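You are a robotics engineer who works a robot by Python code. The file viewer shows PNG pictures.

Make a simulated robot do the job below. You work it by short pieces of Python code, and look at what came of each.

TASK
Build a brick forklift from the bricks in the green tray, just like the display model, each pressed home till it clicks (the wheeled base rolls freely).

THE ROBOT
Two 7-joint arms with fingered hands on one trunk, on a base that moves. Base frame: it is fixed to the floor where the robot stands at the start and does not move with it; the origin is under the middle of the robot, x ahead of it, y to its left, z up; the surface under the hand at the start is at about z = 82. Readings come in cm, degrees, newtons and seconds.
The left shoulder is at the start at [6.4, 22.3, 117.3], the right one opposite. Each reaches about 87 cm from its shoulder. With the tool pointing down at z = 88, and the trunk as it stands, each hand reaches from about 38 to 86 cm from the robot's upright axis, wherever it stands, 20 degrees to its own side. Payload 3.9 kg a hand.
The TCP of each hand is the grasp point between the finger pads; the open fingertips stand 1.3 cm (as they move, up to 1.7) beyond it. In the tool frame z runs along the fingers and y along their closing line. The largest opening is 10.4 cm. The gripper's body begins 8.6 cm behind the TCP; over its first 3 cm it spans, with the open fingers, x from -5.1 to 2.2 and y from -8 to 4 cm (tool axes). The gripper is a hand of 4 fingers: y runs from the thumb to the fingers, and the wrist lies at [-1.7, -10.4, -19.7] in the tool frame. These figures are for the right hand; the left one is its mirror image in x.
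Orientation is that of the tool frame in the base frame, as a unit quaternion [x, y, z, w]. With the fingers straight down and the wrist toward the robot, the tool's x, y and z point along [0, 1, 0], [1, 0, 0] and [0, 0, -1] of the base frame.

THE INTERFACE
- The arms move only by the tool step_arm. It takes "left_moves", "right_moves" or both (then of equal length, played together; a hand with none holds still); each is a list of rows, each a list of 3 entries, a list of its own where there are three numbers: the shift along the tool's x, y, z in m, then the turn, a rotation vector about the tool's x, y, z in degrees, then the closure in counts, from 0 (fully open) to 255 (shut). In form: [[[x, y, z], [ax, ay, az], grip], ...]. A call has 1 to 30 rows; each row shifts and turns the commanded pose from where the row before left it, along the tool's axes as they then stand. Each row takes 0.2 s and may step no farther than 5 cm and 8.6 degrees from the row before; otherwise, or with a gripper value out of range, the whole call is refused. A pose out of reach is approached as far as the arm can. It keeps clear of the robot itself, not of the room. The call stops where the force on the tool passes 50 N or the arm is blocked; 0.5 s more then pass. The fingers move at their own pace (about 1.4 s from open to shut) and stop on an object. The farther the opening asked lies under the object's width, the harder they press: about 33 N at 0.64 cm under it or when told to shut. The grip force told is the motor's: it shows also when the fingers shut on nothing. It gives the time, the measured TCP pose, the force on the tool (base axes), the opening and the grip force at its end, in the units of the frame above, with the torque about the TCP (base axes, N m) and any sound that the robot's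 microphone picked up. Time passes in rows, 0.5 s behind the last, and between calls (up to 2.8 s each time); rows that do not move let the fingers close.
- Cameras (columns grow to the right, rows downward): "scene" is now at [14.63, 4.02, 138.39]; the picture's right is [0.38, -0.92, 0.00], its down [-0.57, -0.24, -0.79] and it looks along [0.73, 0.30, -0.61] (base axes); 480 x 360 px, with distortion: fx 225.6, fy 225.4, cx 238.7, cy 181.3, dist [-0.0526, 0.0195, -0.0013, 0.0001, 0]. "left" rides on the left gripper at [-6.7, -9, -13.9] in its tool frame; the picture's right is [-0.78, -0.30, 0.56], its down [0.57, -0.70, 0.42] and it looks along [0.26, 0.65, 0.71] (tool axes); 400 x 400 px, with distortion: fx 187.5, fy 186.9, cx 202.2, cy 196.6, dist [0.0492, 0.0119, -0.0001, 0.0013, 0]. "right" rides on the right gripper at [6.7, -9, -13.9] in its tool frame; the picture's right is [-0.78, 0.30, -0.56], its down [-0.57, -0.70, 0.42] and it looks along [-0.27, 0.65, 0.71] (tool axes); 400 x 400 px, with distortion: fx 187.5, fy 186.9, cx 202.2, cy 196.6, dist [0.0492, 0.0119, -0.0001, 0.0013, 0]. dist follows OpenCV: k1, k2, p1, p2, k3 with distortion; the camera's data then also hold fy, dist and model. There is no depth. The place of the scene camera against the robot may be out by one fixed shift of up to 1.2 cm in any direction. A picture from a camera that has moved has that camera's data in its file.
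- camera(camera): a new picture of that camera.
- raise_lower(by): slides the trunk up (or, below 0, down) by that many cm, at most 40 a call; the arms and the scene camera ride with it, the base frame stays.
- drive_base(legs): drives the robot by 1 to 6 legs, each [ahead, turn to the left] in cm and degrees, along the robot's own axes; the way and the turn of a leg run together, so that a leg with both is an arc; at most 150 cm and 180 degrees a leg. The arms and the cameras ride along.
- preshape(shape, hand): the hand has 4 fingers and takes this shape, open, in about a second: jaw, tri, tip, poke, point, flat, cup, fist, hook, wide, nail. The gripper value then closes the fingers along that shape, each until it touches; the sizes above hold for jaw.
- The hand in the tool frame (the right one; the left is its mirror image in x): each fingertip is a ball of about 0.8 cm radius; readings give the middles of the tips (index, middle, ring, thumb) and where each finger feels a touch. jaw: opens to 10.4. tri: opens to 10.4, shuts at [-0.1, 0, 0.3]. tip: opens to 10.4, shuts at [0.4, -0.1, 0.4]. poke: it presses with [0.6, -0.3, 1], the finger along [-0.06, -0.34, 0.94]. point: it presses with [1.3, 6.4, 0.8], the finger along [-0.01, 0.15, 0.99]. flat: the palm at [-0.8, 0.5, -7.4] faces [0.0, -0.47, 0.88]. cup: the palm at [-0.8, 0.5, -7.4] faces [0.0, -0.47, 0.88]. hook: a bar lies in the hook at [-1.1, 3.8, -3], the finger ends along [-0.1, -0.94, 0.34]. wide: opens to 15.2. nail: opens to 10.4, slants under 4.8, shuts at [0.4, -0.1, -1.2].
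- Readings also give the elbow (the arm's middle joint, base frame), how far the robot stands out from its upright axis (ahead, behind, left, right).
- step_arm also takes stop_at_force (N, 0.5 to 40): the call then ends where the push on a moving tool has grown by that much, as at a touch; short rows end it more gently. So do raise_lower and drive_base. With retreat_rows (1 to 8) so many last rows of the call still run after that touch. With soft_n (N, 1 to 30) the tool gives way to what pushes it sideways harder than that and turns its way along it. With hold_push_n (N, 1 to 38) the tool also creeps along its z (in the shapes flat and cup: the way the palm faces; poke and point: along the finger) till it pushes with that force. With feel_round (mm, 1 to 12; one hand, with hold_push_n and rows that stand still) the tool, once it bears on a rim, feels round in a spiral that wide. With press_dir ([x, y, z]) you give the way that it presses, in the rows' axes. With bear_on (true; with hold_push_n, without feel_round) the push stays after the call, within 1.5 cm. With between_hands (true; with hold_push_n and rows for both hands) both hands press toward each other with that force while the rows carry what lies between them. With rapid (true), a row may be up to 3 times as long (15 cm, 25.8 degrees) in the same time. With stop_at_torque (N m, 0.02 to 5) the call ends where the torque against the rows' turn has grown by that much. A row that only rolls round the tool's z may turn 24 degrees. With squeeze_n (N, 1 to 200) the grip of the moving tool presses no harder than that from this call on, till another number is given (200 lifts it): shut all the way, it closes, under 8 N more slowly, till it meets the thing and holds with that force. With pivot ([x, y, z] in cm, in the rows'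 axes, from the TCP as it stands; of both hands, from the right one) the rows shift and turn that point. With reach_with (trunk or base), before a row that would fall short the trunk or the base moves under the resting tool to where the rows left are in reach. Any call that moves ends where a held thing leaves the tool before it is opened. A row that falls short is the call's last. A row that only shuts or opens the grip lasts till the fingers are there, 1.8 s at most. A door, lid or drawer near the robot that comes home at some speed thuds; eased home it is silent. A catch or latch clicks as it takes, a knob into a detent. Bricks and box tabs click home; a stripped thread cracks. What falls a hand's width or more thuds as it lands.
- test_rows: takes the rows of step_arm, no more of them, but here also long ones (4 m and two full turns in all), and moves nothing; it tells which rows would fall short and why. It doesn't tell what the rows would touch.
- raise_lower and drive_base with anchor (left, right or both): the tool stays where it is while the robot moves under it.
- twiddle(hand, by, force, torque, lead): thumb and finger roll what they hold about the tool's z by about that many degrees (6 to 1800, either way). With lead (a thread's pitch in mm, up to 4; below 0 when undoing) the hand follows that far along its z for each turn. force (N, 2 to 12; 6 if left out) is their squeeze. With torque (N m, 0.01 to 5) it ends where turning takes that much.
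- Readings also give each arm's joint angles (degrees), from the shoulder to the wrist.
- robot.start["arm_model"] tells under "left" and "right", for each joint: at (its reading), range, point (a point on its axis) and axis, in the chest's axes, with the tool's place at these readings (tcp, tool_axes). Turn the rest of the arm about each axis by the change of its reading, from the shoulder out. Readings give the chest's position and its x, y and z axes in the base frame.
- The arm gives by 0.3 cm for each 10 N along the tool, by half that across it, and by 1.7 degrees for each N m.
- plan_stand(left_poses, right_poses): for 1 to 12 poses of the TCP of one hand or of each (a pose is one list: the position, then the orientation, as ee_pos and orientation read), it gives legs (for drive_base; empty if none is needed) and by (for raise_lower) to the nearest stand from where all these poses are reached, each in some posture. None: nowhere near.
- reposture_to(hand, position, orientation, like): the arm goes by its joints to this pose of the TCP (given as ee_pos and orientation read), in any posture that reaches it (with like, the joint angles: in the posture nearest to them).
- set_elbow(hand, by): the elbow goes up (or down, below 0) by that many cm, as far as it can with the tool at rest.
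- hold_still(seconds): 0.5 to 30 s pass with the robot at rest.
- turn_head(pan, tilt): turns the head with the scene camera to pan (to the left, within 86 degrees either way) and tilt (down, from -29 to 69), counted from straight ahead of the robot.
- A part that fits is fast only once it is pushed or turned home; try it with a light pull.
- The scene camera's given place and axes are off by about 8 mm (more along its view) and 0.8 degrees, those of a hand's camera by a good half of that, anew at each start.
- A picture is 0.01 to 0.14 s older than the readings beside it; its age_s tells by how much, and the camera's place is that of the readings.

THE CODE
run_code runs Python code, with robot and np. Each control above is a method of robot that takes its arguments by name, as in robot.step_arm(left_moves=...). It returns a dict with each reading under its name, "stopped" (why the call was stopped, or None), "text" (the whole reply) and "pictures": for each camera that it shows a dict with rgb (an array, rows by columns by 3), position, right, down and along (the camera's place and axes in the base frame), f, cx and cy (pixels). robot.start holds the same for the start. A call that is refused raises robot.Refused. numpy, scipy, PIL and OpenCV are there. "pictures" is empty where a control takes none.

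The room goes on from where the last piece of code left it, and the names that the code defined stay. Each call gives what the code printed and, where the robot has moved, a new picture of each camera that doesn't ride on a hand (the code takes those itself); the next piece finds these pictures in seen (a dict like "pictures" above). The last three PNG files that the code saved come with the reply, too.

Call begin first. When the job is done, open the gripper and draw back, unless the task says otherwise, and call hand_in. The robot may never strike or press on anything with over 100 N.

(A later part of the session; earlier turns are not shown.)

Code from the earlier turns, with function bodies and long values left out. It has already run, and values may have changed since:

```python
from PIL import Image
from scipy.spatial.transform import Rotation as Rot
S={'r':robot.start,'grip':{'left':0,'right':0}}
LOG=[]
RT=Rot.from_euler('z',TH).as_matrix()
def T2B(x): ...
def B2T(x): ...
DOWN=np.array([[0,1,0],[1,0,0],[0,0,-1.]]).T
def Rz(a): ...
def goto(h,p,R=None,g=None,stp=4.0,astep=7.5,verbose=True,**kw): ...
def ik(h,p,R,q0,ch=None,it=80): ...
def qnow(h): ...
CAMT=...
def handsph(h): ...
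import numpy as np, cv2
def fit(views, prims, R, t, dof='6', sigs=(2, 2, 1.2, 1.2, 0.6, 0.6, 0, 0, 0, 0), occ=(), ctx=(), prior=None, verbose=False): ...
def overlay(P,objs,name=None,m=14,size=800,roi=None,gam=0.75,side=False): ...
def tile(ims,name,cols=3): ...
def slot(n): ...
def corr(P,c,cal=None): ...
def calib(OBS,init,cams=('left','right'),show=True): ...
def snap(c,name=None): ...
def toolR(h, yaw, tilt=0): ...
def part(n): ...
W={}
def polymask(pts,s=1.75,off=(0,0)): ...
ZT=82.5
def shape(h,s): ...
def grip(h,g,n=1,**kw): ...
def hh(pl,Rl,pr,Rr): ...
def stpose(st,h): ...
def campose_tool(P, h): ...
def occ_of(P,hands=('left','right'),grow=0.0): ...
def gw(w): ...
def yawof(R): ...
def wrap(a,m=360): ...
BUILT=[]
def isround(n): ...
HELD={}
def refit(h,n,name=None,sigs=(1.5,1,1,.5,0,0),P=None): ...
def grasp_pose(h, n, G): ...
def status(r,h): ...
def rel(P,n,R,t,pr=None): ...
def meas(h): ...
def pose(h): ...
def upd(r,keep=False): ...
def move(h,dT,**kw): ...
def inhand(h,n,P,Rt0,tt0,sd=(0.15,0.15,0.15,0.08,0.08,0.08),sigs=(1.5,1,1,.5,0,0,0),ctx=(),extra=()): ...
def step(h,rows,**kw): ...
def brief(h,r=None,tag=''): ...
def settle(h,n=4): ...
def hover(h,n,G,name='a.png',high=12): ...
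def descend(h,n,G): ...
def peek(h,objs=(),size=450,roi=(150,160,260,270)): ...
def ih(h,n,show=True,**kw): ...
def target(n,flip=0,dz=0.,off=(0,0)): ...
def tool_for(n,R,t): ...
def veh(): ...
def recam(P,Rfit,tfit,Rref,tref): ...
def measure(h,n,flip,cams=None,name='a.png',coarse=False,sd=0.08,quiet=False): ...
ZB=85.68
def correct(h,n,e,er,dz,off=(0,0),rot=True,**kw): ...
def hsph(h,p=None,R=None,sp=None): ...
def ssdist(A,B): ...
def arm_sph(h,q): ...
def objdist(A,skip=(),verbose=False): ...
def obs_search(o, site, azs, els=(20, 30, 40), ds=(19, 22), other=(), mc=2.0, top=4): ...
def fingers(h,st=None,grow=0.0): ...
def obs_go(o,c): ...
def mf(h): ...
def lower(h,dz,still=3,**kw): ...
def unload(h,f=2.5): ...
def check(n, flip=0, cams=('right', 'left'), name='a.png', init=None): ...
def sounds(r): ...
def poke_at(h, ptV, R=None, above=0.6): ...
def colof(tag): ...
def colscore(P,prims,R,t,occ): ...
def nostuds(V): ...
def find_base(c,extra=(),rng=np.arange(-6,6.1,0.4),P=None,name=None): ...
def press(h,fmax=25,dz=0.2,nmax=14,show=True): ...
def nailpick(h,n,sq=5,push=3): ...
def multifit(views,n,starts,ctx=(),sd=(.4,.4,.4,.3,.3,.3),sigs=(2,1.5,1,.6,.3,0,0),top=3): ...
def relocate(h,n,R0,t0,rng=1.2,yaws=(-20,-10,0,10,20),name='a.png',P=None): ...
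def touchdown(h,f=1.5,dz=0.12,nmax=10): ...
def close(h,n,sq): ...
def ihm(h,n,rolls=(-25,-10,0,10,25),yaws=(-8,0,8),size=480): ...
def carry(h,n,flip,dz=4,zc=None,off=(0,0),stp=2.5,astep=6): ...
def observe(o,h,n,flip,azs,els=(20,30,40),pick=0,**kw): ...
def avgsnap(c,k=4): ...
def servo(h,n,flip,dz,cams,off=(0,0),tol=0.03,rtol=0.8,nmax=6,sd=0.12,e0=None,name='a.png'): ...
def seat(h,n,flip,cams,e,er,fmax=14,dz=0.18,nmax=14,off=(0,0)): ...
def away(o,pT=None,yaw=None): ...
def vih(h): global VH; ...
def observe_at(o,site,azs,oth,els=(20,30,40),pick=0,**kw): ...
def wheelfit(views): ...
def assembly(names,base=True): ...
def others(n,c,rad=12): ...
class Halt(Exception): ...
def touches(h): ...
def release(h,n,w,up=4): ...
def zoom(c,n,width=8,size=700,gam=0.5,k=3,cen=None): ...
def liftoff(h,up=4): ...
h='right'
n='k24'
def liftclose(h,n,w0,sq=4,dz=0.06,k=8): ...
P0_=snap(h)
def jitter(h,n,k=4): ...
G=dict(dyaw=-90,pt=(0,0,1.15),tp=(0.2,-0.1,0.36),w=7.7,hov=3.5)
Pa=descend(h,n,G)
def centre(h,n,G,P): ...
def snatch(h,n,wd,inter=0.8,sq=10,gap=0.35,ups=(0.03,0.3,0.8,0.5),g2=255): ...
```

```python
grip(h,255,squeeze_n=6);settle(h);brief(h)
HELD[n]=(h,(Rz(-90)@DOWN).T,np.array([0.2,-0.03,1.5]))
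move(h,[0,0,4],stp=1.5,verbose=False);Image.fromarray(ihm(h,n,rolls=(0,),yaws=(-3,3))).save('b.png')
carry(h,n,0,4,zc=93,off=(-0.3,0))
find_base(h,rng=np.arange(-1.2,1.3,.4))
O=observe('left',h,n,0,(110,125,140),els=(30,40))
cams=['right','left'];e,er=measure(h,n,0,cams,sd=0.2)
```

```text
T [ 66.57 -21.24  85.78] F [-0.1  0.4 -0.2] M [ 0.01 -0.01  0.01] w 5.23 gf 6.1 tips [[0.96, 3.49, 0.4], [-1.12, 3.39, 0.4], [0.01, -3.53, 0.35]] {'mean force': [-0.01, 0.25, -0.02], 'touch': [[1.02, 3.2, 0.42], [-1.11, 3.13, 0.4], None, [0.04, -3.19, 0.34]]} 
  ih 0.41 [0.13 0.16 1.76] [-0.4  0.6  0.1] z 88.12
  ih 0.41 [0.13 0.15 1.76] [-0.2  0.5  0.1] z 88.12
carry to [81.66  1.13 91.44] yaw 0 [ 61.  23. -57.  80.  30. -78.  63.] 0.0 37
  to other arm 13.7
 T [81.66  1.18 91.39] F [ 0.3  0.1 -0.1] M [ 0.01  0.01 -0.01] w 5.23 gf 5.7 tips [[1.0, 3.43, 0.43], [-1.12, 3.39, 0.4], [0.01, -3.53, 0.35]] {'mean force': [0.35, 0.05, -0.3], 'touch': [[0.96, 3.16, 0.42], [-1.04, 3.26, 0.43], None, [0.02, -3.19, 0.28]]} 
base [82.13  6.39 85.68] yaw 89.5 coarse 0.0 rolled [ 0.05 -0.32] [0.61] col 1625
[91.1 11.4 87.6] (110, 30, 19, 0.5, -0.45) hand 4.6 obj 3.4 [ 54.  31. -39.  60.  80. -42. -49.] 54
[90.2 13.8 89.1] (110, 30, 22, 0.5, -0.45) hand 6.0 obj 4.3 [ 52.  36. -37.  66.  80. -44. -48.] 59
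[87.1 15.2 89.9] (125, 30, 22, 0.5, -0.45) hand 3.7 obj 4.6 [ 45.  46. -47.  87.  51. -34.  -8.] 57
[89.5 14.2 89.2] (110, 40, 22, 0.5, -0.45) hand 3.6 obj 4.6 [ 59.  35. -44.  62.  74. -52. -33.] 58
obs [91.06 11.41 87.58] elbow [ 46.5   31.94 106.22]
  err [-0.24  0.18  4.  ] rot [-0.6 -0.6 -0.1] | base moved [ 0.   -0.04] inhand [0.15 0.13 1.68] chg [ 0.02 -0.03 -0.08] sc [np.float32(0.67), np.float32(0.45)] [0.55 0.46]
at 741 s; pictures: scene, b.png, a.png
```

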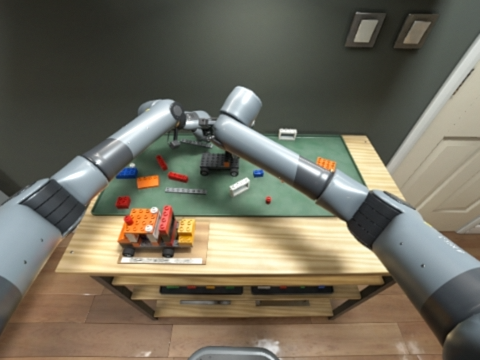

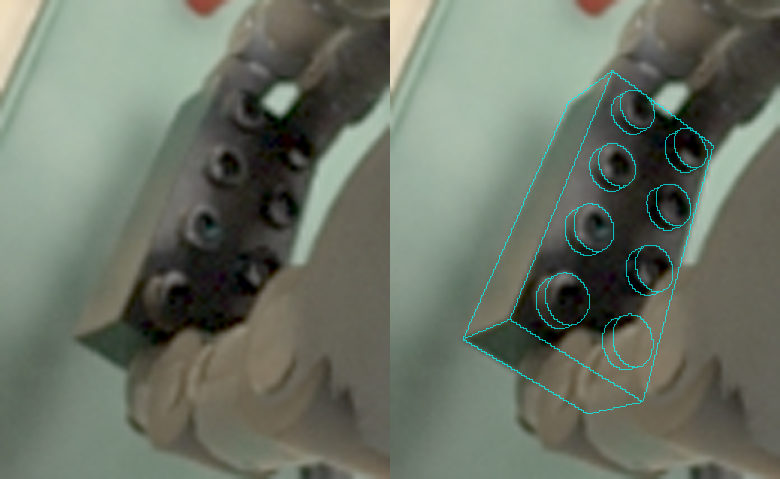

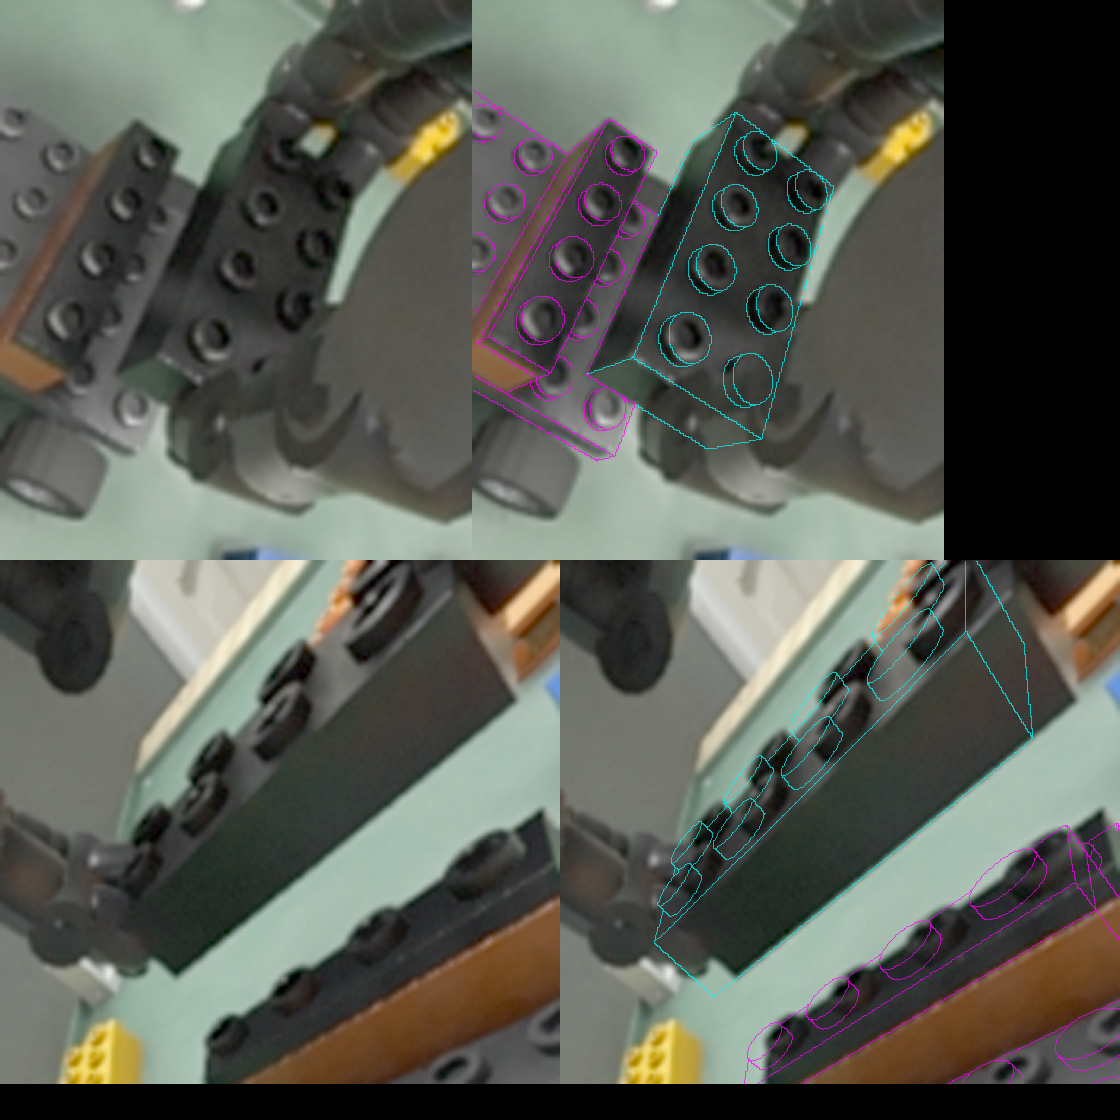

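```python
CALOBS=[];REG={}
def register(P,V,Rb,tb,occ,first):
    c=P['cam'];pos=P['raw'][0]
    if first:
        Rb,tb,inf=fit([P],V,Rb,tb,'xyyaw',sigs=(2,1.2),occ=occ)
        return fit([P],V,Rb,tb,'6',sigs=(1.2,.6,0,0),occ=occ,prior=(Rb,tb,(.5,.5,.1,.006,.006,.05)))
    if c in REG and np.linalg.norm(REG[c][0]-pos)<0.35 and np.linalg.norm(REG[c][1]-tb)<0.35 and REG[c][4]>0.5:
        R0,t0=REG[c][2],REG[c][3];R1,t1,inf=fit([P],V,R0,t0,'6',sigs=(2,1.2,.6,0,0),occ=occ,prior=(Rb,tb,(.3,.3,.2,.008,.008,.012)))
    else:
        res=[]
        for d in ([0,0],[.45,0],[-.45,0],[0,.45],[0,-.45]):
            R1,t1,inf=fit([P],V,Rb,tb+Rb@[d[0],d[1],0],'xyz',sigs=(3,2,1.2),occ=occ);res.append((inf['sc'][0],t1))
        t1=max(res,key=lambda r:r[0])[1]
        R1,t1,inf=fit([P],V,Rb,t1,'6',sigs=(1.5,1.2,.6,0,0),occ=occ,prior=(Rb,tb,(.3,.3,.2,.008,.008,.012)))
    REG[c]=(pos,tb,R1,t1,inf['sc'][0]);return R1,t1,inf
def getviews(cams,V,hb):
    views=[]
    for i,c in enumerate(cams):
        P=snap(c);occ=occ_of(P,grow=0.05);Rb,tb=W['base']
        if i==0: hb_=hb(P)
        R1,t1,inf=register(P,V,Rb,tb,occ+[hb_]+others('base',tb),i==0)
        if i==0: Rref,tref=RT@Rz(yawof(R1)),np.r_[t1[:2],ZB];mv=Rref.T@(tref-W['base'][1]);W['base']=(Rref,tref)
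        Q,A=recam(P,R1,t1,Rref,tref);tf=lambda R_,t_:(A@R_,tref+A@(t_-t1))
        Q['occ']=[(pr,*tf(R_,t_)) for pr,R_,t_ in occ];Q['scv']=round(float(inf['sc'][0]),2);Q['tool']=tf(*campose_tool(P,c)[::-1]);Q['disc']=Rref.T@(t1-tref);Q['fitv']=(P,R1,t1);views.append(Q)
    S['views']=views;return views,mv
def finish_meas(n,flip,views,V,Rp,tp,sds,name):
    Rref,tref=W['base']
    R2,t2,inf=fit(views,part(n),Rp,tp,'6',sigs=(1.5,1,.5,0,0,0),ctx=[(V,Rref,tref)],prior=(Rp,tp,sds))
    if isround(n): R2=Rot.align_vectors([R2[:,2]],[Rp[:,2]])[0].as_matrix()@Rp
    Rt,tt=target(n,flip);e=Rref.T@(t2-tt);er=np.degrees(Rref.T@Rot.from_matrix(R2@Rt.T).as_rotvec())
    if isround(n): er=np.degrees(Rref.T@np.cross([0,0,1],R2[:,2]))
    S['lastpart']=(R2,t2)
    if name: tile([overlay(v,[(part(n),R2,t2),(V,Rref,tref)],m=22,size=520,gam=0.55,side=True) for v in views],name,1)
    return R2,t2,e,er,inf
def measure(h,n,flip,cams=None,name='a.png',sd=0.1,quiet=False):
    cams=cams or [h];V=veh();assert cams[0]==h
    def hb(P):
        p,R=campose_tool(P,h);return (part(n),R@HELD[n][1],p+R@HELD[n][2])
    views,mv=getviews(cams,V,hb);Rtool,ptool=views[0]['tool']
    R2,t2,e,er,inf=finish_meas(n,flip,views,V,Rtool@HELD[n][1],ptool+Rtool@HELD[n][2],(sd,sd,sd,sd/3,sd/3,sd/3),name)
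    ch=Rtool.T@(t2-ptool)-HELD[n][2];HELD[n]=(h,Rtool.T@R2,Rtool.T@(t2-ptool))
    if not quiet: print('  err',e,'rot',er.round(1),'| base moved',mv[:2],'ih',HELD[n][2],'chg',ch,'sc',[v['scv'] for v in views],inf['sc'],'disc',views[-1]['disc'])
    return e,er
def check(n,flip=0,cams=('right','left'),name='a.png',init=None):
    V=assembly([b for b in BUILT if b!=n]);off=init or None
    rel=(W['base'][0].T@init[0],W['base'][0].T@(init[1]-W['base'][1])) if init else (Rz(flip),slot(n)+[0,0,0.03])
    cur=lambda:(W['base'][0]@rel[0],W['base'][1]+W['base'][0]@rel[1])
    views,mv=getviews(cams,V,lambda P:(part(n),*cur()))
    R2,t2,e,er,inf=finish_meas(n,flip,views,V,*cur(),(.15,.15,.3,.05,.05,.05),name)
    print('  check',n,e,'rot',er.round(1),'| base moved',mv[:2],'sc',[v['scv'] for v in views],inf['sc'],'disc',views[-1]['disc']);return e,er
O=observe('left',h,n,0,(150,165),els=(15,25,35))
e,er=measure(h,n,0,cams,sd=0.2)
```

```text
Traceback (most recent call last):
  File "code84", line 52, in <module>
    O=observe('left',h,n,0,(150,165),els=(15,25,35))
  File "code61", line 16, in observe
    assert O
           ^
AssertionError
at 741 s; pictures: none, as the robot has not moved
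```

```python
def obs_search(o,site,azs,els=(20,30,40),ds=(19,22),other=(),mc=2.0,top=4,ntry=150):
    sp=np.r_[fingers(o),handsph(o)[-3:]];s=1 if o=='left' else -1;res=[];q0=qnow(o)
    for az in azs:
      for el in els:
        for D in ds:
            u=T2B([np.cos(np.radians(az))*np.cos(np.radians(el)),np.sin(np.radians(az))*np.cos(np.radians(el)),np.sin(np.radians(el))]);c=site+D*u
            for x,y in ((0.6,0),(0.5,-0.45),(0.1,-0.62),(0.55,0.45),(-0.3,-0.62),(0.4,-0.2)):
                v=CAMT[o][1].T@np.array([s*x,y,1]);v/=np.linalg.norm(v);R0=Rot.align_vectors([-u],[v])[0].as_matrix()
                for a in range(0,360,15):
                    R=Rot.from_rotvec(u*np.radians(a)).as_matrix()@R0;p=c-R@CAMT[o][0]
                    if R[2,2]>0.3 or p[2]<85: continue
                    A=hsph(o,p,R,sp)
                    if (A[:,2]-A[:,3]).min()<ZT+mc: continue
                    d=min([ssdist(A,B) for B in other]+[9])
                    if d<mc+0.3: continue
                    d2,k=objdist(A)
                    if d2<mc: continue
                    res.append([np.degrees(Rot.from_matrix(R@pose(o)[1].T).magnitude())*0.2+D*2+el*0.3-3*min(d,d2,4),p,R,(az,el,D,x,y),d,d2])
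    res.sort(key=lambda r:r[0]);out=[];why={}
    for r in res[:ntry]:
        q,e,m=ik(o,r[1],r[2],q0,it=50)
        if not(e<0.2 and m>12 and np.abs(q-q0).max()<120): why['ik']=why.get('ik',0)+1;continue
        F=arm_sph(o,q);d,k=objdist(F)
        if d<mc: why[k]=why.get(k,0)+1;continue
        if min([ssdist(F,B) for B in other]+[9])<mc: why['arm']=why.get('arm',0)+1;continue
        out.append(r+[q,m])
        if len(out)>=top: break
    if not out: print('none of',len(res),why)
    for r in out: print(B2T(r[1]).round(1),r[3],'hand %.1f obj %.1f'%(r[4],r[5]),r[6].round(),round(r[7]))
    return out
site=target(n)[1]+[0,0,1]
oth=[np.r_[hsph(h,*tool_for(n,*target(n,0,dz))),arm_sph(h,qnow(h))] for dz in (0,4)]
OO={}
for az in (130,145,160,175): print(az);OO[az]=obs_search('left',site,(az,),(15,25,35),(20,23,26),oth,top=2)
```

```text
130
[83.  14.8 91.3] (130, 25, 26, 0.4, -0.2) hand 4.2 obj 6.1 [ 34.  50. -37.  97.  65. -29. -19.] 47
[83.3 18.7 90.5] (130, 25, 26, 0.5, -0.45) hand 6.5 obj 6.1 [ 32.  51. -38.  98.  41. -33.   3.] 46
145
[78.5 18.2 91.1] (145, 35, 26, 0.5, -0.45) hand 3.7 obj 5.7 [ 32.  50. -39. 108.  27. -60.  31.] 36
[77.8 18.8 88.6] (145, 25, 26, 0.1, -0.62) hand 2.5 obj 2.1 [ 36.  52. -48. 107.  26. -59.  13.] 37
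160
[68.3 12.7 85.3] (160, 35, 26, 0.1, -0.62) hand 3.4 obj 2.8 [ 33.  51. -45. 114.  44. -74.  57.] 30
[73.3 -5.5 92.2] (160, 35, 23, 0.6, 0) hand 2.3 obj 2.7 [ 59.  44. -79. 113.  23. -50. -85.] 31
175
[70.1 -9.4 93.2] (175, 35, 26, 0.5, -0.45) hand 4.4 obj 3.9 [ 62.  39. -91. 112.  -2. -57. -96.] 32
[71.9 -9.4 95.7] (175, 35, 26, 0.5, -0.45) hand 2.5 obj 5.4 [ 61.  36. -87. 110.  -6. -59. -83.] 34
at 741 s; pictures: none, as the robot has not moved
```

```python
lower(h,1.2,stop_at_force=3)
e,er=measure(h,n,0,cams,sd=0.2)
e,er=measure(h,n,0,cams,sd=0.2)
```

```text
err [-0.17  0.38  2.84] rot [ 0.  -0.7 -2. ] | base moved [-0.05  0.22] ih [0.24 0.03 1.63] chg [ 0.09 -0.1  -0.05] sc [0.66, 0.71] [0.49 0.64] disc [ 0.06  0.22 -0.1 ]
  err [-0.14  0.39  2.85] rot [ 0.1 -0.8 -2.2] | base moved [-0.01  0.02] ih [ 0.25 -0.01  1.63] chg [ 0.01 -0.04 -0.  ] sc [0.67, 0.71] [0.47 0.64] disc [ 0.06  0.2  -0.1 ]
at 742 s; pictures: scene, a.png
```

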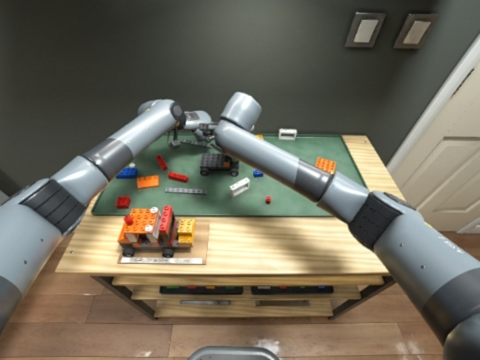

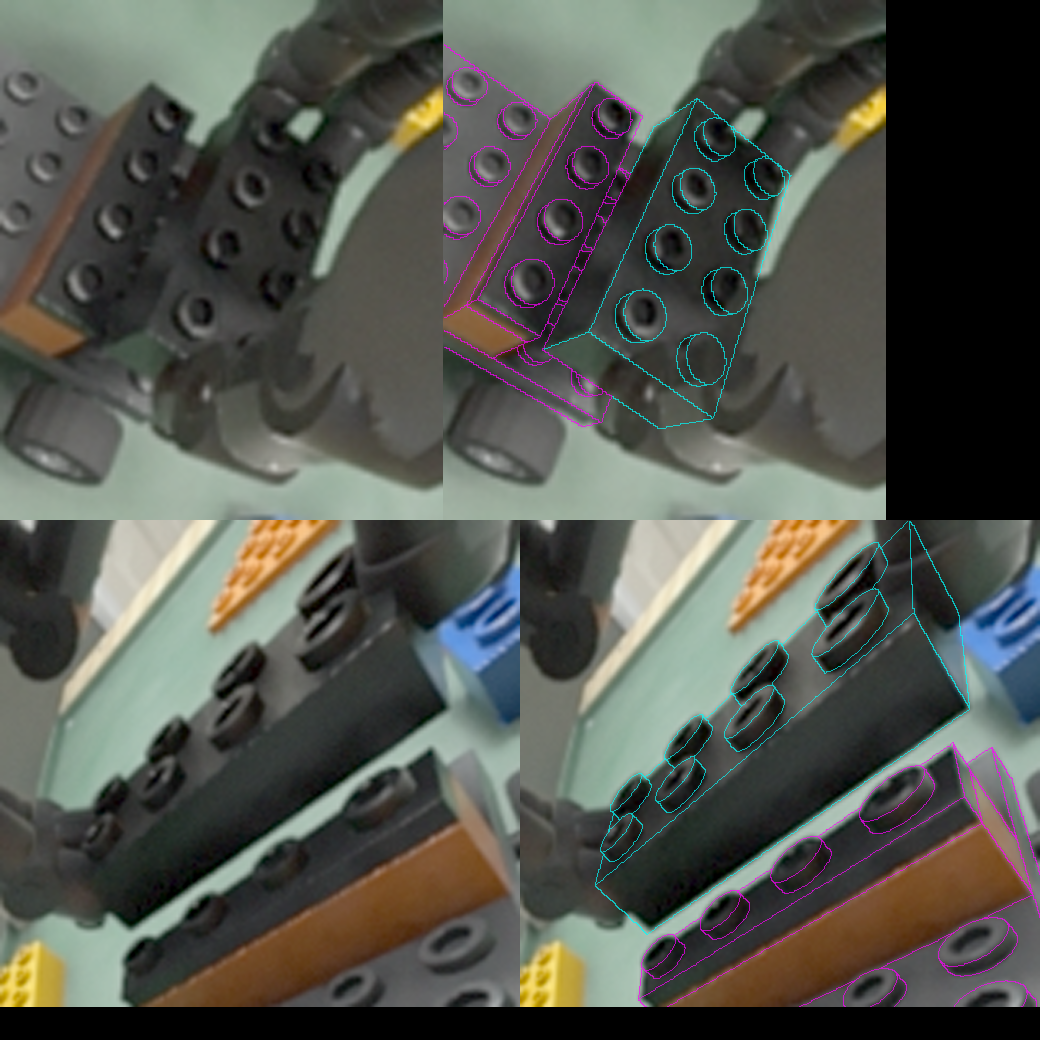

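```python
e,er=servo(h,n,0,2.8,cams,off=(-0.2,0),tol=0.1,rtol=1.2,e0=(e,er),nmax=2)
e,er=servo(h,n,0,1.0,cams,off=(-0.12,0),tol=0.06,e0=(e,er),nmax=2)
e,er=servo(h,n,0,0.58,cams,off=(-0.01,0),e0=(e,er));brief(h)
ok=seat(h,n,0,cams,e,er,fmax=13)
```

```text
err [-0.23 -0.03  2.83] rot [ 0.3 -0.1  0.2] | base moved [ 0.07 -0.1 ] ih [0.22 0.01 1.65] chg [-0.03  0.01  0.02] sc [0.66, 0.7] [0.51 0.63] disc [-0.01  0.3  -0.11]
  err [-0.16  0.04  1.03] rot [0.5 1.1 1.4] | base moved [0.1  0.12] ih [0.2  0.02 1.62] chg [-0.02  0.01 -0.03] sc [0.7, 0.71] [0.52 0.5 ] disc [-0.1   0.18 -0.07]
  err [-0.09  0.01  1.05] rot [0.3 0.3 0.4] | base moved [-0.22 -0.17] ih [ 0.23 -0.01  1.59] chg [ 0.02 -0.02 -0.03] sc [0.69, 0.71] [0.53 0.51] disc [ 0.11  0.35 -0.07]
  err [-0.09 -0.02  0.67] rot [ 0.3 -0.4  0.7] | base moved [0.05 0.22] ih [ 0.25 -0.01  1.57] chg [ 0.02 -0.   -0.02] sc [0.71, 0.71] [0.55 0.53] disc [ 0.07  0.13 -0.07]
  err [0.01 0.05 0.54] rot [-0.2 -0.4 -0.6] | base moved [ 0.11 -0.08] ih [ 0.29 -0.    1.57] chg [0.05 0.01 0.  ] sc [0.71, 0.71] [0.55 0.58] disc [ 0.02  0.2  -0.07]
  err [0.   0.04 0.55] rot [-0.1 -0.5 -0.4] | base moved [-0.01  0.  ] ih [0.29 0.01 1.57] chg [-0.    0.01 -0.  ] sc [0.71, 0.71] [0.56 0.58] disc [ 0.03  0.21 -0.07]
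  err [-0.02 -0.01  0.63] rot [-0.4 -1.   0.8] | base moved [ 0.06 -0.1 ] ih [0.27 0.01 1.54] chg [-0.02  0.   -0.03] sc [0.71, 0.71] [0.55 0.56] disc [-0.04  0.3  -0.07]
  err [-0.05 -0.06  0.58] rot [-0.5 -0.7  0.6] | base moved [-0.04  0.03] ih [0.28 0.   1.52] chg [ 0.01 -0.01 -0.02] sc [0.71, 0.71] [0.54 0.58] disc [-0.    0.28 -0.07]
  err [-0.07 -0.03  0.56] rot [ 0.  -0.3  0.1] | base moved [ 0.09 -0.01] ih [ 0.29 -0.01  1.51] chg [ 0.01 -0.01 -0.02] sc [0.7, 0.71] [0.54 0.59] disc [-0.08  0.29 -0.08]
 T [82.04  1.41 87.73] F [ 0.8  0.1 -0.2] M [0.   0.01 0.01] w 5.22 gf 5.8 tips [[1.09, 3.44, 0.4], [-1.12, 3.39, 0.4], [-0.07, -3.47, 0.25]] {'mean force': [0.18, -0.13, -0.31], 'touch': [[1.06, 3.19, 0.41], [-1.1, 3.22, 0.4], None, [0.0, -3.26, 0.32]]} 
  F [0.1 0.2 0.4] err [-0.06 -0.06  0.47] [ 0.2 -1.1 -0.7] ih [0.34 0.   1.52] touch z [0.43, 0.33, None, 0.25]
  F [ 0.2 -0.4  2. ] err [-0.05 -0.03  0.42] [-0.2 -2.2 -0.9] ih [0.36 0.03 1.51] touch z [0.45, 0.38, None, 0.24]
  F [-0.3  0.1  4.8] err [-0.05 -0.02  0.42] [-0.1 -2.2 -0.3] ih [ 0.32 -0.01  1.44] touch z [0.37, 0.37, None, 0.29]
  F [ 0.3 -0.   5.6] err [-0.11 -0.06  0.38] [-0.  -0.9  0.5] ih [0.24 0.02 1.39] touch z [0.41, 0.46, None, 0.36]
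  F [ 0.  -0.   2.3] err [-0.01 -0.03 -0.01] [-0.3 -1.4 -1.1] ih [0.34 0.01 1.26] touch z [0.4, 0.38, None, 0.22]
  F [-0.   0.   3.5] err [-0.03 -0.09 -0.03] [-0.3 -1.  -2.3] ih [0.25 0.08 1.25] touch z [0.41, 0.39, None, 0.31]
  F [-0.2  0.2  4.6] err [-0.1  -0.06 -0.13] [ 0.1  1.8 -3.4] ih [0.14 0.05 1.23] touch z [0.39, 0.39, None, 0.32]
  F [ 0.2 -0.3  6.1] err [-0.1  -0.06 -0.14] [ 0.7  2.9 -3.9] ih [0.13 0.04 1.15] touch z [0.38, 0.4, None, 0.24]
  F [0.1 0.2 6.2] err [-0.17 -0.2  -0.41] [ 0.4  1.4 -4.8] ih [0.05 0.17 1.22] touch z [0.34, 0.38, None, 0.3]
  misaligned
at 761 s; pictures: scene, a.png
```

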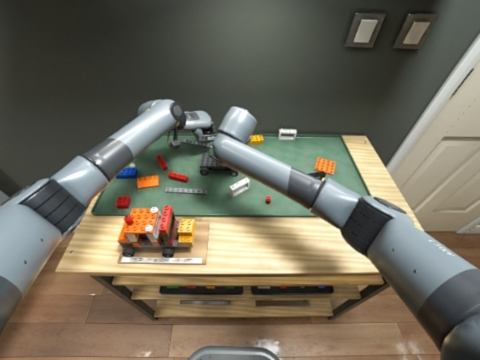

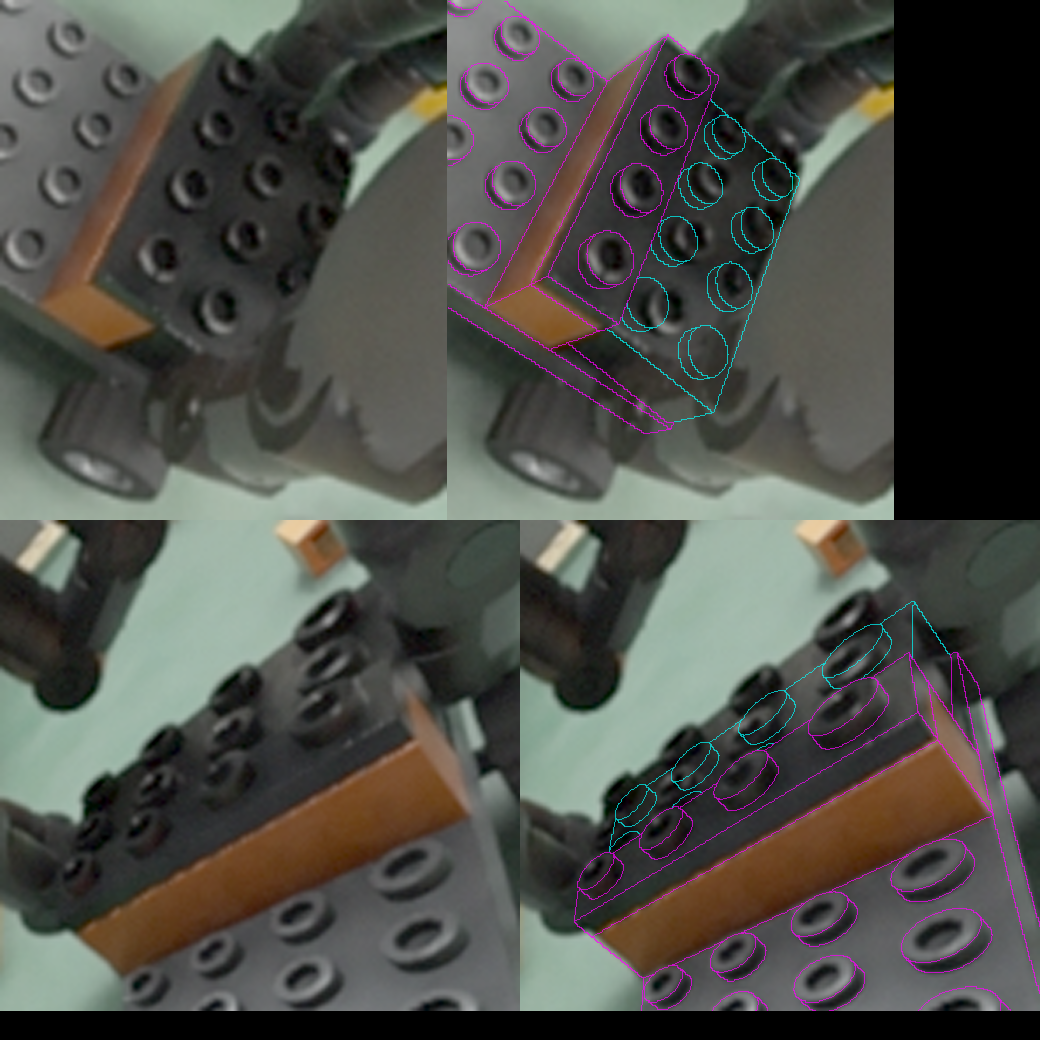

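```python
unload(h,0.8)
def resync(h,n,flip,cams,dz=0.4):
    e,er=check(n,flip,cams,init=target(n,flip,dz));R2,t2=S['lastpart'];Rtool,ptool=S['views'][0]['tool'];HELD[n]=(h,Rtool.T@R2,Rtool.T@(t2-ptool));print('  ih',HELD[n][2]);return e,er
e,er=resync(h,n,0,cams)
```

```text
T [82.03  1.37 86.61] F [ 0.2 -0.1  1.6] M [-0.05  0.04  0.04] w 5.27 gf 5.7 tips [[0.94, 3.51, 0.37], [-1.12, 3.39, 0.4], [0.0, -3.45, 0.22]] {'mean force': [0.09, 0.3, 1.2], 'touch': [[1.02, 3.22, 0.39], [-1.08, 3.18, 0.38], None, [0.08, -3.22, 0.31]]} 
  check k24 [ 0.09 -0.02  0.33] rot [ 0.1 -2.6  0. ] | base moved [-0.12  0.01] sc [0.71, 0.72] [0.5  0.58] disc [-0.02  0.21  0.13]
  ih [ 0.32 -0.    0.56]
at 763 s; pictures: scene, a.png
```

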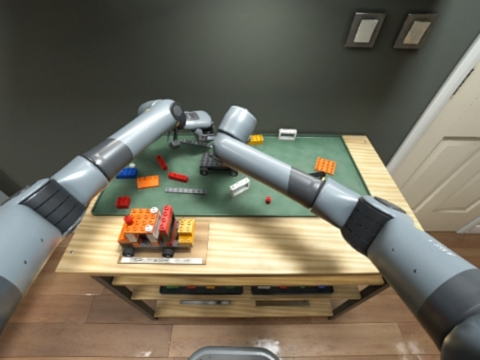

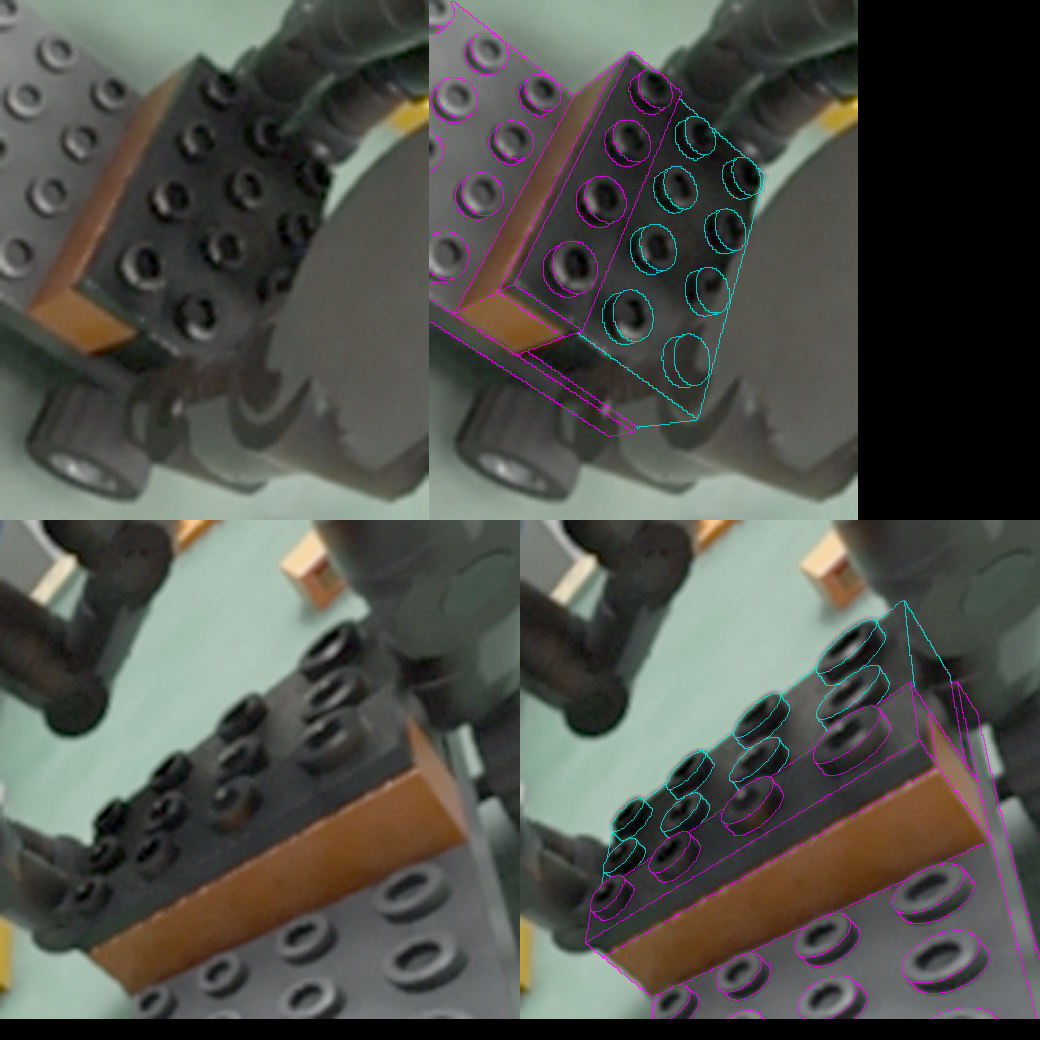

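```python
release(h,n,7.8,4.5)
find_base(h,[n],rng=np.arange(-.8,.9,.4));e,er=check(n,0,cams,init=target(n,0,0.35))
tile([zoom(c,n,width=9) for c in cams],'b.png',2)
```

```text
T [82.03  1.37 86.61] F [ 0.2 -0.1  1.6] M [-0.05  0.04  0.04] w 5.27 gf 5.7 tips [[0.94, 3.51, 0.37], [-1.12, 3.39, 0.4], [0.0, -3.45, 0.22]] {'mean force': [0.09, 0.3, 1.2], 'touch': [[1.02, 3.22, 0.39], [-1.08, 3.18, 0.38], None, [0.08, -3.22, 0.31]]} 
  opened T [82.06  1.4  86.48] F [ 0.4 -0.8  0. ] M [-0.   -0.03  0.03] w 7.84 gf 0.0 tips [[1.09, 4.6, 0.37], [-1.1, 4.61, 0.36], [0.01, -4.77, 0.28]] {'mean force': [0.17, -0.11, -0.06]} 
base [82.15  6.42 85.68] yaw 88.9 coarse 0.0 rolled [0.06 0.  ] [0.61] col 1963
  check k24 [ 0.08 -0.04  0.32] rot [ 0.6 -2.4  0.6] | base moved [0.02 0.  ] sc [0.68, 0.48] [0.56 0.56] disc [-0.25  0.03 -0.2 ]
at 771 s; pictures: scene, a.png, b.png
```

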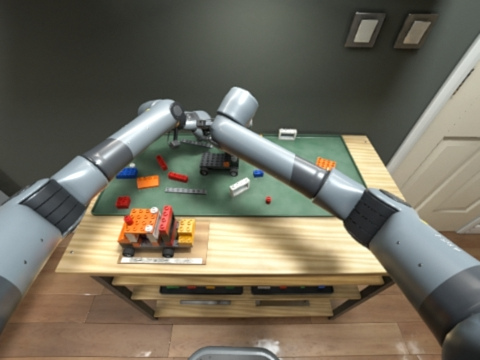

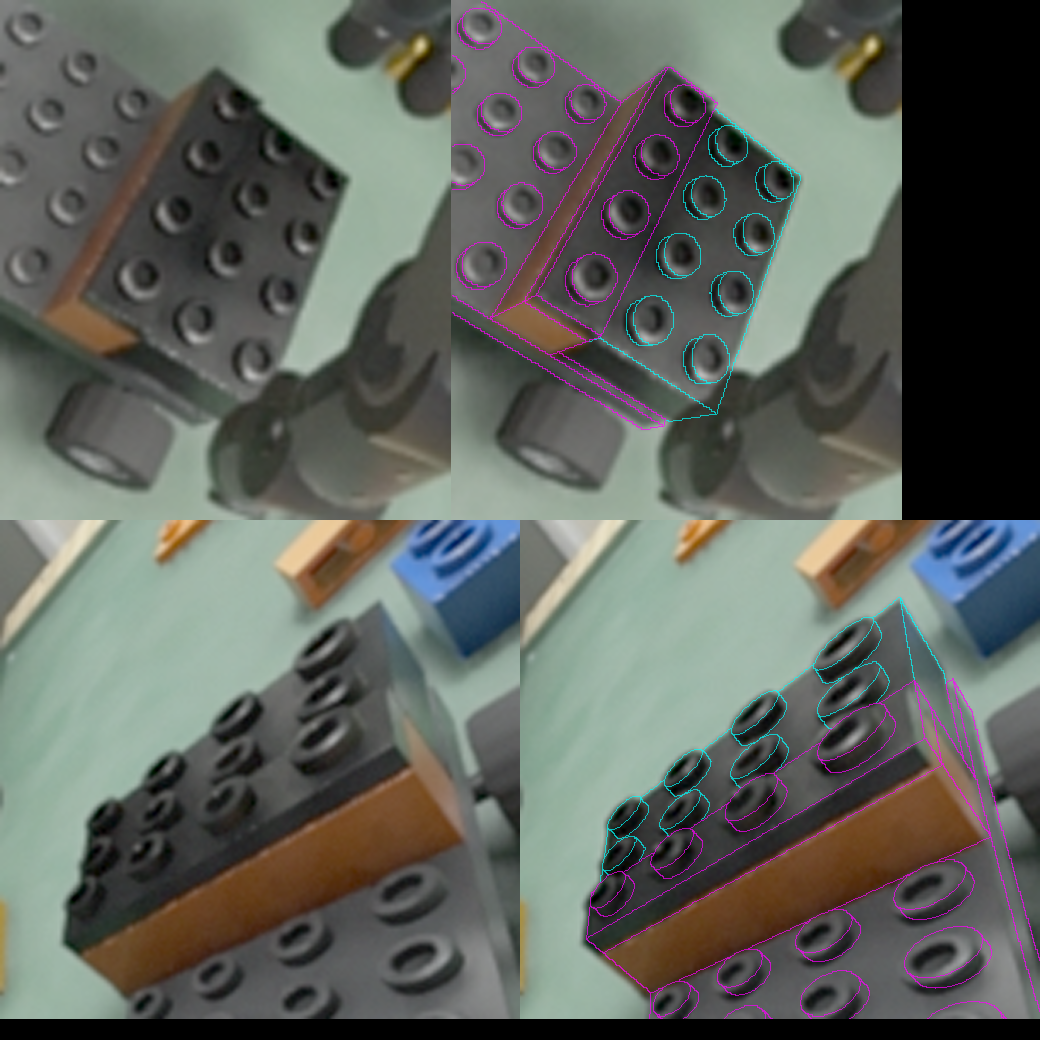

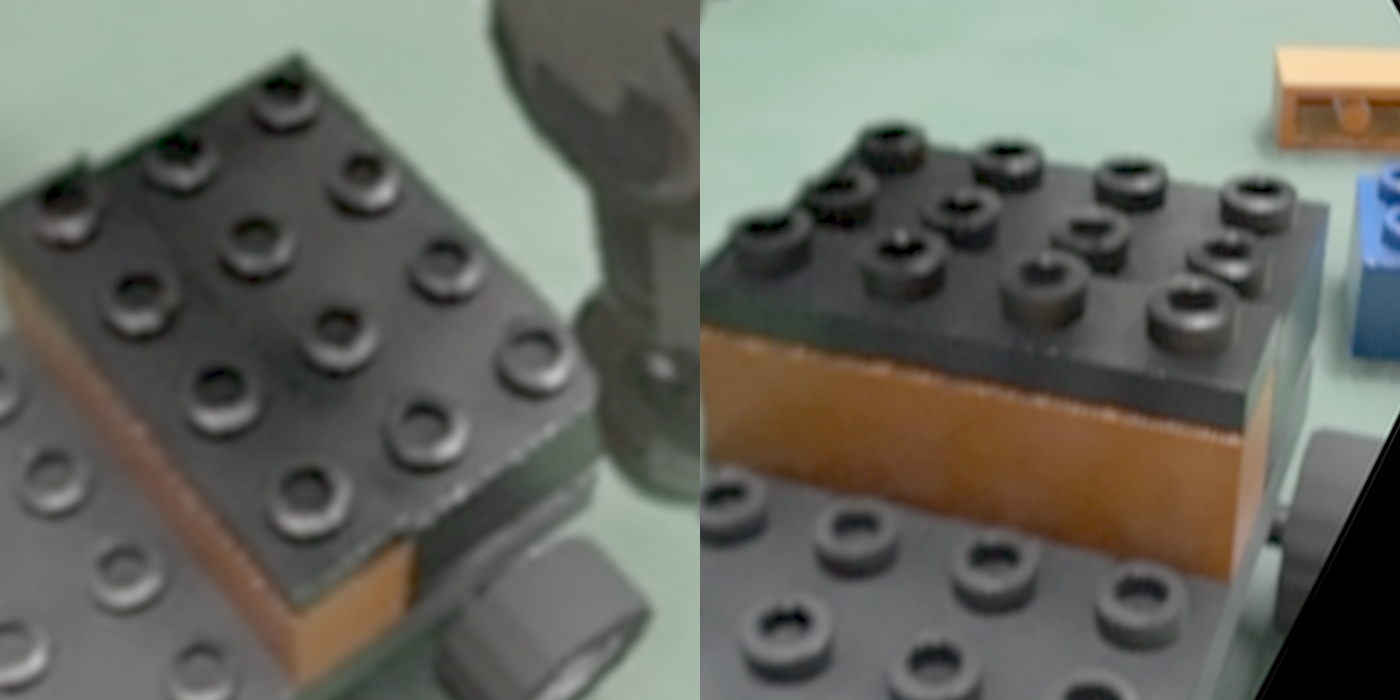

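```python
shape(h,'poke');settle(h)
poke_at(h,slot(n)+[0.2,0.15,1.92+0.33],R=W['base'][0]@Rz(-90)@DOWN)
heard=press(h,24,dz=0.25,nmax=16);brief(h)
e,er=check(n,0,cams,init=target(n,0,0.1 if heard else 0.25))
```

```text
z 88.50 F [0.4 0.1 0. ] touch z [] [] 
  z 88.29 F [ 0.1 -0.1 -0.1] touch z [] [] 
  z 88.32 F [-1.4  0.   4. ] touch z [0.33, None, None, None] [] 
  z 87.99 F [ 0.5 -0.2  4.2] touch z [-0.02, None, None, None] [] 
  z 88.34 F [-4.6 -0.1 12.7] touch z [0.47, None, None, None] [] 
  z 88.24 F [-4.4  0.4 14.8] touch z [0.53, None, None, None] [] 
  z 88.12 F [-4.1  0.2 18.8] touch z [0.48, None, None, None] [] 
  z 88.09 F [-2.8 -0.  21.9] touch z [0.5, None, None, None] [] 
  EXTRA {'heard': 'click'}
  z 88.02 F [-2.5  0.2 21.8] touch z [0.17, None, None, None] ['heard: click'] 
 T [83.58  1.6  88.02] F [-2.  -0.8 22.2] M [ 0.18  0.24 -0.01] w 0.0 gf 0.2 tips [[0.47, -1.47, -0.43], [-1.13, -0.3, -4.46], [1.78, 1.67, -4.15]] {'mean force': [-2.42, -0.68, 21.83], 'touch': [[0.78, -1.18, 0.17], None, None, None]} 
  check k24 [-0.13 -0.06 -0.11] rot [ 0.2 -1.1  0. ] | base moved [0.09 0.  ] sc [0.53, 0.72] [0.3  0.56] disc [0.28 0.22 0.03]
at 787 s; pictures: scene, a.png
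```

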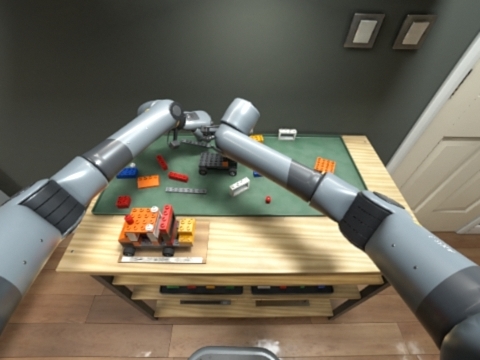

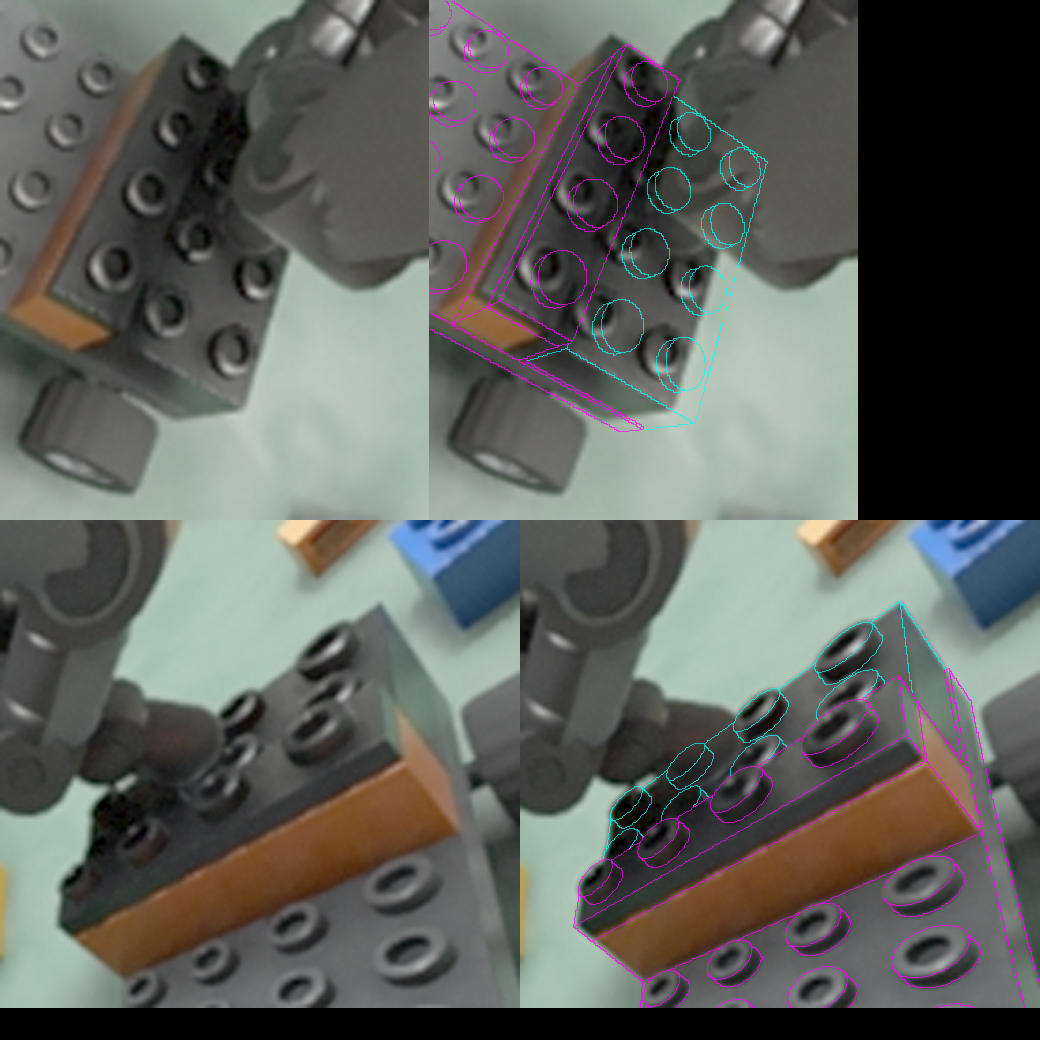

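```python
liftoff(h,5);brief(h)
find_base(h,[n],rng=np.arange(-1.2,1.3,.4));REG.clear();e,er=check(n,0,cams);BUILT.append(n)
print([l for t in LOG[-14:] for l in t.split('\n') if 'heard' in l])
for t in LOG[-45:-20]:
    print([l for l in t.split('\n') if l.startswith(('right_fingertips','right_shape'))])
```

```text
T [83.73  1.18 88.08] F [ 0.4  0.3 -0.6] M [ 0.02 -0.01  0.  ] w 0.0 gf 0.2 tips [[0.51, -1.87, -0.71], [-1.13, -0.3, -4.46], [1.78, 1.67, -4.15]] {'mean force': [0.0, 0.05, 0.18]} 
 T [83.76  1.11 93.15] F [-0.2  0.9 -0.1] M [-0.03 -0.01 -0.02] w 0.0 gf 0.2 tips [[0.55, -1.57, -0.47], [-1.13, -0.3, -4.46], [1.78, 1.67, -4.15]] {'mean force': [-0.24, -0.24, 0.46]} 
base [82.13  6.66 85.68] yaw 89.1 coarse 0.0 rolled [0.14 0.01] [0.6] col 2238
  check k24 [ 0.06 -0.02  0.01] rot [ 0.1 -1.5  0.2] | base moved [-0.04  0.01] sc [0.67, 0.71] [0.57 0.64] disc [0.1  0.11 0.07]
['heard: click']
['right_shape: tri', 'right_fingertips: [[1.09, 3.44, 0.4], [-1.12, 3.39, 0.4], [-2.96, -0.35, -6.42], [-0.07, -3.47, 0.25]]']
['right_shape: tri', 'right_fingertips: [[1.09, 3.44, 0.4], [-1.12, 3.39, 0.4], [-2.96, -0.35, -6.42], [-0.07, -3.47, 0.25]]']
['right_shape: tri', 'right_fingertips: [[1.09, 3.44, 0.4], [-1.12, 3.39, 0.4], [-2.96, -0.35, -6.42], [-0.07, -3.47, 0.25]]']
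['right_shape: tri', 'right_fingertips: [[1.09, 3.44, 0.4], [-1.12, 3.39, 0.4], [-2.96, -0.35, -6.42], [-0.07, -3.47, 0.25]]']
['right_shape: tri', 'right_fingertips: [[1.09, 3.44, 0.4], [-1.12, 3.39, 0.4], [-2.96, -0.35, -6.42], [-0.07, -3.47, 0.25]]']
['right_shape: tri', 'right_fingertips: [[1.09, 3.44, 0.4], [-1.12, 3.39, 0.4], [-2.96, -0.35, -6.42], [0.16, -3.47, 0.31]]']
['right_shape: tri', 'right_fingertips: [[1.09, 3.44, 0.4], [-1.12, 3.39, 0.4], [-2.96, -0.35, -6.42], [0.16, -3.47, 0.31]]']
['right_shape: tri', 'right_fingertips: [[1.09, 3.44, 0.4], [-1.12, 3.39, 0.4], [-2.96, -0.35, -6.42], [0.02, -3.57, 0.24]]']
['right_shape: tri', 'right_fingertips: [[0.98, 3.36, 0.4], [-1.12, 3.39, 0.4], [-2.96, -0.35, -6.42], [0.02, -3.57, 0.24]]']
['right_shape: tri', 'right_fingertips: [[0.94, 3.51, 0.37], [-1.12, 3.39, 0.4], [-2.96, -0.35, -6.42], [0.09, -3.57, 0.3]]']
['right_shape: tri', 'right_fingertips: [[0.94, 3.51, 0.37], [-1.12, 3.39, 0.4], [-2.96, -0.35, -6.42], [0.0, -3.45, 0.22]]']
['right_shape: tri', 'right_fingertips: [[0.94, 3.51, 0.37], [-1.12, 3.39, 0.4], [-2.96, -0.35, -6.42], [0.0, -3.45, 0.22]]']
['right_shape: tri', 'right_fingertips: [[0.94, 3.51, 0.37], [-1.12, 3.39, 0.4], [-2.96, -0.35, -6.42], [0.0, -3.45, 0.22]]']
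['right_shape: tri', 'right_fingertips: [[0.94, 3.51, 0.37], [-1.12, 3.39, 0.4], [-2.96, -0.35, -6.42], [0.0, -3.45, 0.22]]']
['right_shape: tri', 'right_fingertips: [[0.94, 3.51, 0.37], [-1.12, 3.39, 0.4], [-2.96, -0.35, -6.42], [0.0, -3.45, 0.22]]']
['right_shape: tri', 'right_fingertips: [[0.94, 3.51, 0.37], [-1.12, 3.39, 0.4], [-2.96, -0.35, -6.42], [0.0, -3.45, 0.22]]']
['right_shape: tri', 'right_fingertips: [[1.09, 4.6, 0.37], [-1.1, 4.61, 0.36], [-2.84, -0.68, -5.43], [0.01, -4.77, 0.28]]']
['right_shape: tri', 'right_fingertips: [[1.09, 4.6, 0.37], [-1.1, 4.61, 0.36], [-2.84, -0.68, -5.43], [0.01, -4.77, 0.28]]']
['right_shape: tri', 'right_fingertips: [[1.09, 4.6, 0.37], [-1.1, 4.61, 0.36], [-2.84, -0.68, -5.43], [0.01, -4.77, 0.28]]']
['right_shape: tri', 'right_fingertips: [[1.09, 4.6, 0.37], [-1.1, 4.61, 0.36], [-2.84, -0.68, -5.43], [0.01, -4.77, 0.28]]']
['right_shape: tri', 'right_fingertips: [[1.09, 4.6, 0.37], [-1.1, 4.61, 0.36], [-2.84, -0.68, -5.43], [0.01, -4.77, 0.28]]']
['right_shape: tri', 'right_fingertips: [[1.09, 4.6, 0.37], [-1.1, 4.61, 0.36], [-2.84, -0.68, -5.43], [0.01, -4.77, 0.28]]']
['right_shape: poke', 'right_fingertips: [[0.8, 1.36, 0.69], [-1.1, -0.29, -4.44], [-3.06, -0.72, -4.75], [2.62, 2.27, -1.21]]']
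['right_shape: poke', 'right_fingertips: [[0.51, -1.83, -0.68], [-1.13, -0.3, -4.46], [-2.97, -0.75, -5.42], [1.81, 1.81, -4.13]]']
['right_shape: poke', 'right_fingertips: [[0.51, -1.83, -0.68], [-1.13, -0.3, -4.46], [-2.97, -0.75, -5.42], [1.81, 1.81, -4.13]]']
at 801 s; pictures: scene, a.png
```

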